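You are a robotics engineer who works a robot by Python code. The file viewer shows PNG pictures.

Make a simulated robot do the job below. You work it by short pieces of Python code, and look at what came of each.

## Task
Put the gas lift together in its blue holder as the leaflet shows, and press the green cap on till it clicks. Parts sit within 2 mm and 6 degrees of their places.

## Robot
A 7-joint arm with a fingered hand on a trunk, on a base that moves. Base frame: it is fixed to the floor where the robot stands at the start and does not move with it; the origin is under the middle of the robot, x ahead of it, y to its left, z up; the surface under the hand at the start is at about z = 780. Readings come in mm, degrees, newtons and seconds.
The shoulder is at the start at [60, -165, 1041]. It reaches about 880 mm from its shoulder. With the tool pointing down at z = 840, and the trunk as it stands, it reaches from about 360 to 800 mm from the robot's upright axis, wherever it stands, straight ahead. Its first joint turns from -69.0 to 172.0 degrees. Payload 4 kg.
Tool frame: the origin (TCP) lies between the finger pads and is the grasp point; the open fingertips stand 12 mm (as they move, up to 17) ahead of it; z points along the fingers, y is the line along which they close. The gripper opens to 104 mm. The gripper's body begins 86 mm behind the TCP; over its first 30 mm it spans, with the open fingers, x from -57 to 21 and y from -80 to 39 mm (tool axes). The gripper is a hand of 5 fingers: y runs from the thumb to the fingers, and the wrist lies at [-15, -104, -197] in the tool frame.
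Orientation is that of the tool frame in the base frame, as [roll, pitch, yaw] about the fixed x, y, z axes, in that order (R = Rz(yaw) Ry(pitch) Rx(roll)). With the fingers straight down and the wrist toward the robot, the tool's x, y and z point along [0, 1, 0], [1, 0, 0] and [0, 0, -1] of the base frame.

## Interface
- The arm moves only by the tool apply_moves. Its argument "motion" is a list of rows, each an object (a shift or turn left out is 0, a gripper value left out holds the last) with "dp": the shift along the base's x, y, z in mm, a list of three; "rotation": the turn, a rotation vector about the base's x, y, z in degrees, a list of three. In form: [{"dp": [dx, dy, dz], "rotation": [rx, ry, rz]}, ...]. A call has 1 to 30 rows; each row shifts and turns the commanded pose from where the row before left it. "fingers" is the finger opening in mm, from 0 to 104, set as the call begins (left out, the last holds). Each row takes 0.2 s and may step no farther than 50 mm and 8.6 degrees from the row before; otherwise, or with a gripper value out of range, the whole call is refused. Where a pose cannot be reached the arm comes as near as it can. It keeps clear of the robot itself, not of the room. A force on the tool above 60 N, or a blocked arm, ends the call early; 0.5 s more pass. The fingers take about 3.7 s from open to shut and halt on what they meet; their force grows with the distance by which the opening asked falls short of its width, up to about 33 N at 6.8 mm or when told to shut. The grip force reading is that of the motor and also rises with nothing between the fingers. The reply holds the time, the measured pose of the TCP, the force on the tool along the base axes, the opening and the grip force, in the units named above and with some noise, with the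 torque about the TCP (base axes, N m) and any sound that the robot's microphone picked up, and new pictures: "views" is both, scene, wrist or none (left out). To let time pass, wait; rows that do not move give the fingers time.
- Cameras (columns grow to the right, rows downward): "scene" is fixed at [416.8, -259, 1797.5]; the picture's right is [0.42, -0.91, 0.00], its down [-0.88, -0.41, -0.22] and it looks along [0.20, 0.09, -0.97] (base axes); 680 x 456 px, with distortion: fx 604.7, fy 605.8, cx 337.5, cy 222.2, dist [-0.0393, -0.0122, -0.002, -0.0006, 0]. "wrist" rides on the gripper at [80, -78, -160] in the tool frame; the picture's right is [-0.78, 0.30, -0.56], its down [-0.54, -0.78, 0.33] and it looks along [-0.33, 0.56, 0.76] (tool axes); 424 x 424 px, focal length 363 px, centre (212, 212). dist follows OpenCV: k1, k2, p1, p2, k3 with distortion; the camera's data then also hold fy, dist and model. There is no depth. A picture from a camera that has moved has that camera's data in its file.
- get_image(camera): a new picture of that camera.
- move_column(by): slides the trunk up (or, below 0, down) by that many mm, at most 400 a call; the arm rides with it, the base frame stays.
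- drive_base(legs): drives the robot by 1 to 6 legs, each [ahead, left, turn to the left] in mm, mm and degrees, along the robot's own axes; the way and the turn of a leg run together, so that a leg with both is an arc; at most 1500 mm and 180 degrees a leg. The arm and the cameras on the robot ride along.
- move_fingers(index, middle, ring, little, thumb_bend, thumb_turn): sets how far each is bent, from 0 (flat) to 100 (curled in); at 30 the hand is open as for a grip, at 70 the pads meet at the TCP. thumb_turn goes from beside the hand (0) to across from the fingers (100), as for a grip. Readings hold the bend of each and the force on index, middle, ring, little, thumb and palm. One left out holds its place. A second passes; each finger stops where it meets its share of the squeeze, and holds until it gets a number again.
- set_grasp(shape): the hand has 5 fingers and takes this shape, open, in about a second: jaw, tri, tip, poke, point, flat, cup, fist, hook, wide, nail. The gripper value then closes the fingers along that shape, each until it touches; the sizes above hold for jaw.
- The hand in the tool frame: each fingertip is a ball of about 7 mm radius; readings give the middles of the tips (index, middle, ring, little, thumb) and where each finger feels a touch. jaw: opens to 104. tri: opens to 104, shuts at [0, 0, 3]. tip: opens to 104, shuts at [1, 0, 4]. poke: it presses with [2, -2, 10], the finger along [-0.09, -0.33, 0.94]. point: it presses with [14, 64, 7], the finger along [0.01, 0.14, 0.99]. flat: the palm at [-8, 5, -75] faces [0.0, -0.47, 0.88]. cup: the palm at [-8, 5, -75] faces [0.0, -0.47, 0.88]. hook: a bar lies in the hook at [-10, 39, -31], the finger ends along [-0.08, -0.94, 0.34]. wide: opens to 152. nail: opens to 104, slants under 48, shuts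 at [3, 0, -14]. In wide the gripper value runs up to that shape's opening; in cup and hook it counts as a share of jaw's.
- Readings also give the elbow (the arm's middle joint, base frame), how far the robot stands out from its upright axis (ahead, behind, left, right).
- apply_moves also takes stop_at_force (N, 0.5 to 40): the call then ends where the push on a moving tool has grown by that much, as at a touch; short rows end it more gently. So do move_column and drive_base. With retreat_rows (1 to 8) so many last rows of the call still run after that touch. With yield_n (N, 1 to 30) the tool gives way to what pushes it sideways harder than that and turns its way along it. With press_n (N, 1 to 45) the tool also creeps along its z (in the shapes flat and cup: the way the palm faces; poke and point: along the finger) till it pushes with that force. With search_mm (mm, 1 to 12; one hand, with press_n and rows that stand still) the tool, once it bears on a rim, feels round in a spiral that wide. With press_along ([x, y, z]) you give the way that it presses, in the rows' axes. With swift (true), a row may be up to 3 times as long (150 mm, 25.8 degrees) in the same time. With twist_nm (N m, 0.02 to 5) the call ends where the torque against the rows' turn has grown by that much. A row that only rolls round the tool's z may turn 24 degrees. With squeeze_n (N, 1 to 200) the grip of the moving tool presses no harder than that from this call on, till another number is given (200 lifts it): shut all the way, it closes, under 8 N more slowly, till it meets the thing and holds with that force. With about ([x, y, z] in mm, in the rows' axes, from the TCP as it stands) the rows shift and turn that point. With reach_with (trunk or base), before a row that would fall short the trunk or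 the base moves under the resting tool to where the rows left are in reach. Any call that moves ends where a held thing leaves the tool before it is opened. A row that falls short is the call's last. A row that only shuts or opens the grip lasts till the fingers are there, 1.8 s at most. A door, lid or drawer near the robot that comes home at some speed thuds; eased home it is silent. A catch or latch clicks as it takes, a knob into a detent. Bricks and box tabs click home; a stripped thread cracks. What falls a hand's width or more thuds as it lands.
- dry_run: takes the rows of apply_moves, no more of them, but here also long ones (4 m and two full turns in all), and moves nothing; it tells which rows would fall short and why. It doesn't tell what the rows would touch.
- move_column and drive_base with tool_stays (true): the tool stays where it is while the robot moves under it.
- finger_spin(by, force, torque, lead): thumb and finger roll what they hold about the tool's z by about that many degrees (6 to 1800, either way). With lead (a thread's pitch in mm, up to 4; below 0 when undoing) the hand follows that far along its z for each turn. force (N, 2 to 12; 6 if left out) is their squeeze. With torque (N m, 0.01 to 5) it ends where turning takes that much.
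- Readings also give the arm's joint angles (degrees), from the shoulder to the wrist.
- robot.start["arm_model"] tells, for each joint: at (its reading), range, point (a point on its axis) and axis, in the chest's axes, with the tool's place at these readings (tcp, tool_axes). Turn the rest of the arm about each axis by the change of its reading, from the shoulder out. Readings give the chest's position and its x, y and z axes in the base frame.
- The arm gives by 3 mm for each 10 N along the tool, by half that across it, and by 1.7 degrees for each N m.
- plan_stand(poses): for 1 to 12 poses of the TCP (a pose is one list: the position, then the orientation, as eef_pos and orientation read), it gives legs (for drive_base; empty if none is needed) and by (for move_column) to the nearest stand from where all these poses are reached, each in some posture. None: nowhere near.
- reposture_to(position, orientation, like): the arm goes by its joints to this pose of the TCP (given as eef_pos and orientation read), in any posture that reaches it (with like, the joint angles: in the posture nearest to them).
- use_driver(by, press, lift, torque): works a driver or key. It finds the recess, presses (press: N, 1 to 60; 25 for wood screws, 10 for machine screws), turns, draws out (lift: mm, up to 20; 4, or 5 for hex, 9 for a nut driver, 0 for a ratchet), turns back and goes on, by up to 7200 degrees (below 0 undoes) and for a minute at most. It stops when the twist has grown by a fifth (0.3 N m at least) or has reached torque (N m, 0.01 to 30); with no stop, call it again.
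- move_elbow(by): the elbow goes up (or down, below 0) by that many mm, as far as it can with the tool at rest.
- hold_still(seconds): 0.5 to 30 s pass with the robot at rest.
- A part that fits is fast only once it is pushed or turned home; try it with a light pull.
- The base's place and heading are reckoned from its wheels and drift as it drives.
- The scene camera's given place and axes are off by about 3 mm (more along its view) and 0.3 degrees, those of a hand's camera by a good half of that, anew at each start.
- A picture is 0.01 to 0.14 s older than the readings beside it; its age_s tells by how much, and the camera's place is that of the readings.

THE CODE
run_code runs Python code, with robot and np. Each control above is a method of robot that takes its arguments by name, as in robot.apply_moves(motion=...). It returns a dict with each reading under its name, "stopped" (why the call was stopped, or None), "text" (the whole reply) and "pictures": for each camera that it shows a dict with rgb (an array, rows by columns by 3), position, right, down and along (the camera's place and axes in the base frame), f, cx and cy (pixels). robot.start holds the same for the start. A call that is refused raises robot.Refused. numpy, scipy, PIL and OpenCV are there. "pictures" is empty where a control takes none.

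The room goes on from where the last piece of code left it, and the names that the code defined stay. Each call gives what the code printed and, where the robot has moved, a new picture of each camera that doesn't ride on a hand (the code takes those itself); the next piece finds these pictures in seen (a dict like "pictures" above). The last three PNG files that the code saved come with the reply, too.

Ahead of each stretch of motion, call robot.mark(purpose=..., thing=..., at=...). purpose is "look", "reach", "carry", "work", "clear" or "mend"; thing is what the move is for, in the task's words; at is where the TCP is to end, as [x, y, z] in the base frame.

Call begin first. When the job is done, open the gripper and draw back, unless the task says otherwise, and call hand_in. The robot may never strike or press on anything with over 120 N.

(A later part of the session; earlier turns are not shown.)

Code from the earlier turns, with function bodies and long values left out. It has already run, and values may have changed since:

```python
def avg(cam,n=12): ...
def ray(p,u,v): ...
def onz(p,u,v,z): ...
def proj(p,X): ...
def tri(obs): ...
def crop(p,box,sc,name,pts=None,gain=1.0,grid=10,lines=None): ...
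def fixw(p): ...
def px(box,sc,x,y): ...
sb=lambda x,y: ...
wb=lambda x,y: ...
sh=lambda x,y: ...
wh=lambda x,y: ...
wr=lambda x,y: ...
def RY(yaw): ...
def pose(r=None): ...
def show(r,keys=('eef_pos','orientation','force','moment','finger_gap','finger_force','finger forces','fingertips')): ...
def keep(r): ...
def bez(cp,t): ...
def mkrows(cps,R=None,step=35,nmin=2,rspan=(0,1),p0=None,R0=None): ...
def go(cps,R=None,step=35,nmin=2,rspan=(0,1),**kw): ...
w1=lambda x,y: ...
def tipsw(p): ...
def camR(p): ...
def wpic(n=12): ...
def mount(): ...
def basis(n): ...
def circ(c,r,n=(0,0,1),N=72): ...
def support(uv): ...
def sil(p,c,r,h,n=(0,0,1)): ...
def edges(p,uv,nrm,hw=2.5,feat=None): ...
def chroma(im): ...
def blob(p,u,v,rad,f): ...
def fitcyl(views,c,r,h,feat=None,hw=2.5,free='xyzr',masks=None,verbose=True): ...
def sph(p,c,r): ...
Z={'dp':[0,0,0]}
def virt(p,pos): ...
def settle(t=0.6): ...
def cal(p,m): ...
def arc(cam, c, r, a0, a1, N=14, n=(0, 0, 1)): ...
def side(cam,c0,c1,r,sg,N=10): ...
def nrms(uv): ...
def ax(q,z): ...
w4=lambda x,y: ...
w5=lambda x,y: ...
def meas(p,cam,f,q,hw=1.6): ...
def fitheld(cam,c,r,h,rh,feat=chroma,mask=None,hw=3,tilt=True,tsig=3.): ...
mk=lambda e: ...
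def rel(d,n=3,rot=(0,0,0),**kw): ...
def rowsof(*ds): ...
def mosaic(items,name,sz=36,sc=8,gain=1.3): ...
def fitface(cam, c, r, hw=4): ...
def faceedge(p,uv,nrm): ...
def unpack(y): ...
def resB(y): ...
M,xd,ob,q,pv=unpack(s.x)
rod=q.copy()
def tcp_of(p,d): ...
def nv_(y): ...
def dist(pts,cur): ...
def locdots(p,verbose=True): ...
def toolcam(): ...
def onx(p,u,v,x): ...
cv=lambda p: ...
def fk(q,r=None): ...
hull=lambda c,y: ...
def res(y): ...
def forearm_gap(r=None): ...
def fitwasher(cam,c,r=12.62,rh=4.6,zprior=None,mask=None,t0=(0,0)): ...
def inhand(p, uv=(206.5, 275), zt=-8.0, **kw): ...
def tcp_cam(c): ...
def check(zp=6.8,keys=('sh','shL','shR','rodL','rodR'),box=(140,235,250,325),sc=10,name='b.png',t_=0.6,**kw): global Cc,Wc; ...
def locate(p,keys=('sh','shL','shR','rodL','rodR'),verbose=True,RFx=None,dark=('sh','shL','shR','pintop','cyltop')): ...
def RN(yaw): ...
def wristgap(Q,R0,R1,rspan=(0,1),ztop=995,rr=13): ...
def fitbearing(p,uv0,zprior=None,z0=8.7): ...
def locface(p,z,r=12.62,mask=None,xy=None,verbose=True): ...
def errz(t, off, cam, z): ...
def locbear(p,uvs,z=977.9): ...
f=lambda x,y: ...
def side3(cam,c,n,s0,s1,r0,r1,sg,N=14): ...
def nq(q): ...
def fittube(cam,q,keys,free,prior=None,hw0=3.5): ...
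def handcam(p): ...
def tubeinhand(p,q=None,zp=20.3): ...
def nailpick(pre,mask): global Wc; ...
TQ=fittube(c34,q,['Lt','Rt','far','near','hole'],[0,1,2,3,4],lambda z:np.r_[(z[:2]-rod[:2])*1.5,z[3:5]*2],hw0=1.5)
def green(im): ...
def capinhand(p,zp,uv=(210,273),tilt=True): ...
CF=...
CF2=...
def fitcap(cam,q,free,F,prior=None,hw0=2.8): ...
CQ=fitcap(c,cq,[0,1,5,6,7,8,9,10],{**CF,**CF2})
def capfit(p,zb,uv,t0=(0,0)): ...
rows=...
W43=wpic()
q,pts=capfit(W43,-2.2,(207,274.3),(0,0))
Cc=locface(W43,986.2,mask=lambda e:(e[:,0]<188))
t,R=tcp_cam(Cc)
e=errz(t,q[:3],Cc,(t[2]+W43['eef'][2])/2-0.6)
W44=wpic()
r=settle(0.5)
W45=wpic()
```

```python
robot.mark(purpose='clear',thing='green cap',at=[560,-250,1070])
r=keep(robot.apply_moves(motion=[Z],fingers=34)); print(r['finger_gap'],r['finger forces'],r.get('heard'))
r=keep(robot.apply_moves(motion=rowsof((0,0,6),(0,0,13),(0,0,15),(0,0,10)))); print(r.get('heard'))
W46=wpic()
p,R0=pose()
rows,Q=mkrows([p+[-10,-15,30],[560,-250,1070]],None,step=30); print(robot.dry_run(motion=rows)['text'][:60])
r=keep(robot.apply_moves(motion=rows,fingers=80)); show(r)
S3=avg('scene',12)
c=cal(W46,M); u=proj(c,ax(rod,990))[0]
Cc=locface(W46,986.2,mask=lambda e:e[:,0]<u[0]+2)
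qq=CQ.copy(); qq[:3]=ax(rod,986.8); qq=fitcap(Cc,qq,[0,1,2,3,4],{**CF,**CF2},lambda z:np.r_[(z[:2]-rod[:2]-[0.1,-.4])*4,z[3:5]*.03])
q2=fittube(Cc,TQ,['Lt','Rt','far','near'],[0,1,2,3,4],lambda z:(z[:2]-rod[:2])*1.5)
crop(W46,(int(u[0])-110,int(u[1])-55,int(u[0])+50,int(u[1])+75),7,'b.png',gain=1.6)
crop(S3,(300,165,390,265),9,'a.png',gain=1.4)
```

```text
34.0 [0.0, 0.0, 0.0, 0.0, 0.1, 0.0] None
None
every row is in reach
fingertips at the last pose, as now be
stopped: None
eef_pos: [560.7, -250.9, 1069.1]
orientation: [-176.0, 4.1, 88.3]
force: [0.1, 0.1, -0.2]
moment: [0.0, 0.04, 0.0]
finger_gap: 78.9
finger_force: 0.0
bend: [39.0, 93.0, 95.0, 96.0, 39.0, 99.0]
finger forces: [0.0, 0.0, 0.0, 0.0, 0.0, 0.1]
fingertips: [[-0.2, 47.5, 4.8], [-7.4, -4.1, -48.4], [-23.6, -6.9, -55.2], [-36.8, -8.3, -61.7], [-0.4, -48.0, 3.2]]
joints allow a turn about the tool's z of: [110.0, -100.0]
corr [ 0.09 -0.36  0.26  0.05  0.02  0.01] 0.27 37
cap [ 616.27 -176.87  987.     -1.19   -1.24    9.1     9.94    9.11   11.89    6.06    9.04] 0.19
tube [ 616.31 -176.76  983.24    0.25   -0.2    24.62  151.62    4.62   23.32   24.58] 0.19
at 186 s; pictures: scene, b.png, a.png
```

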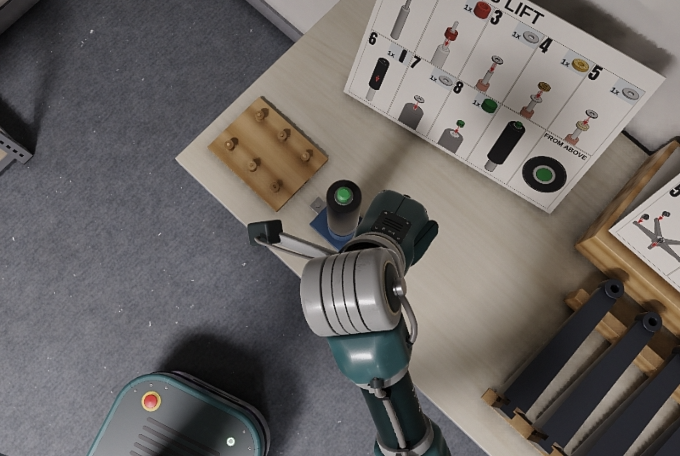

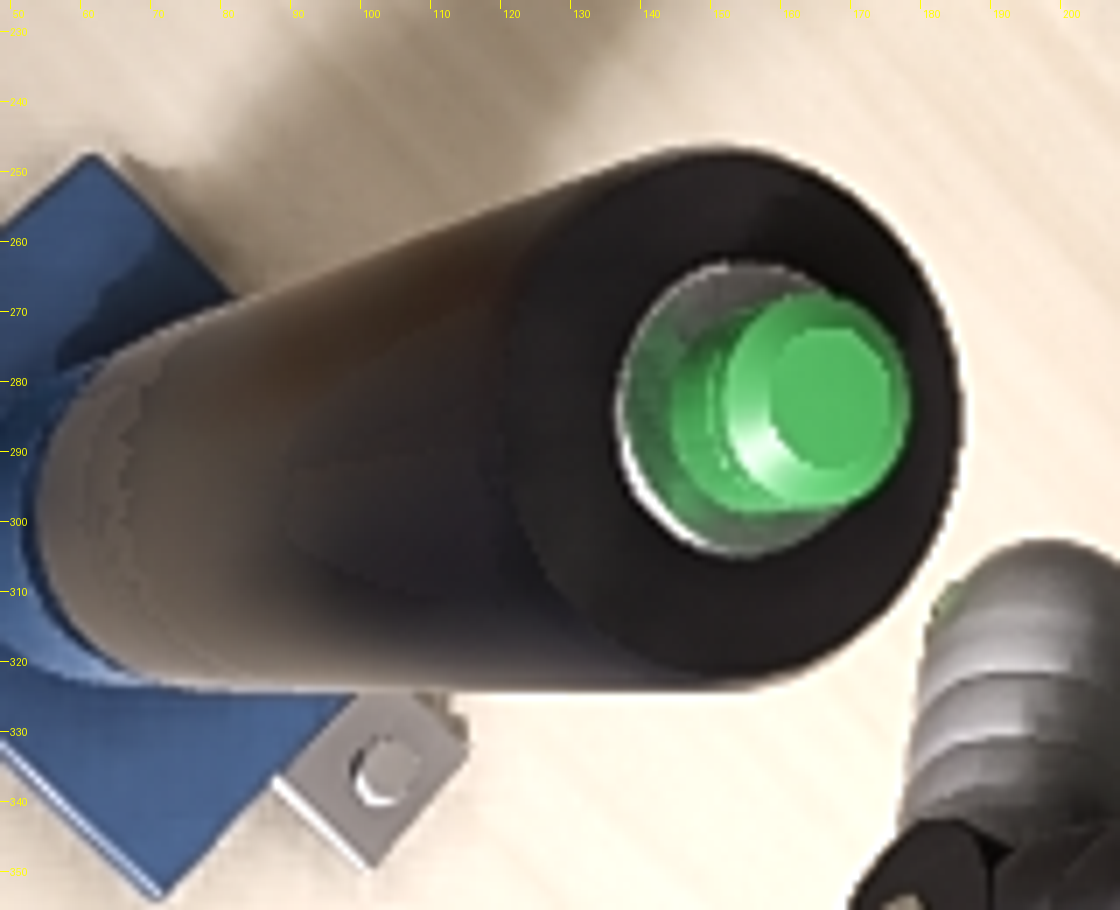

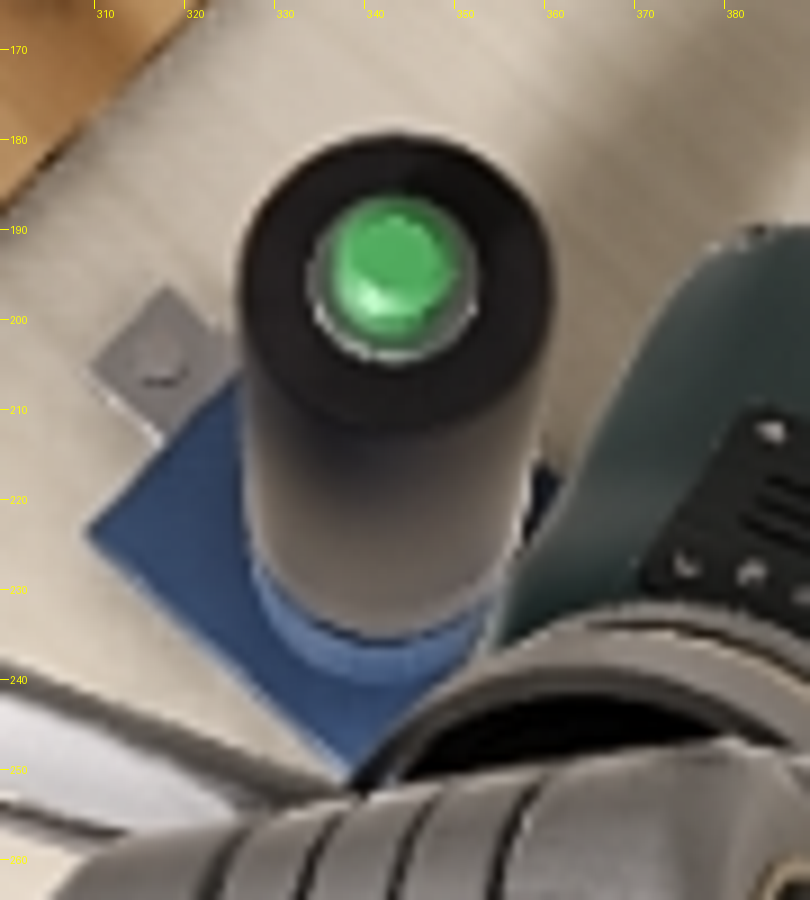

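Request:
hand_in()

```text
Handed in.
```

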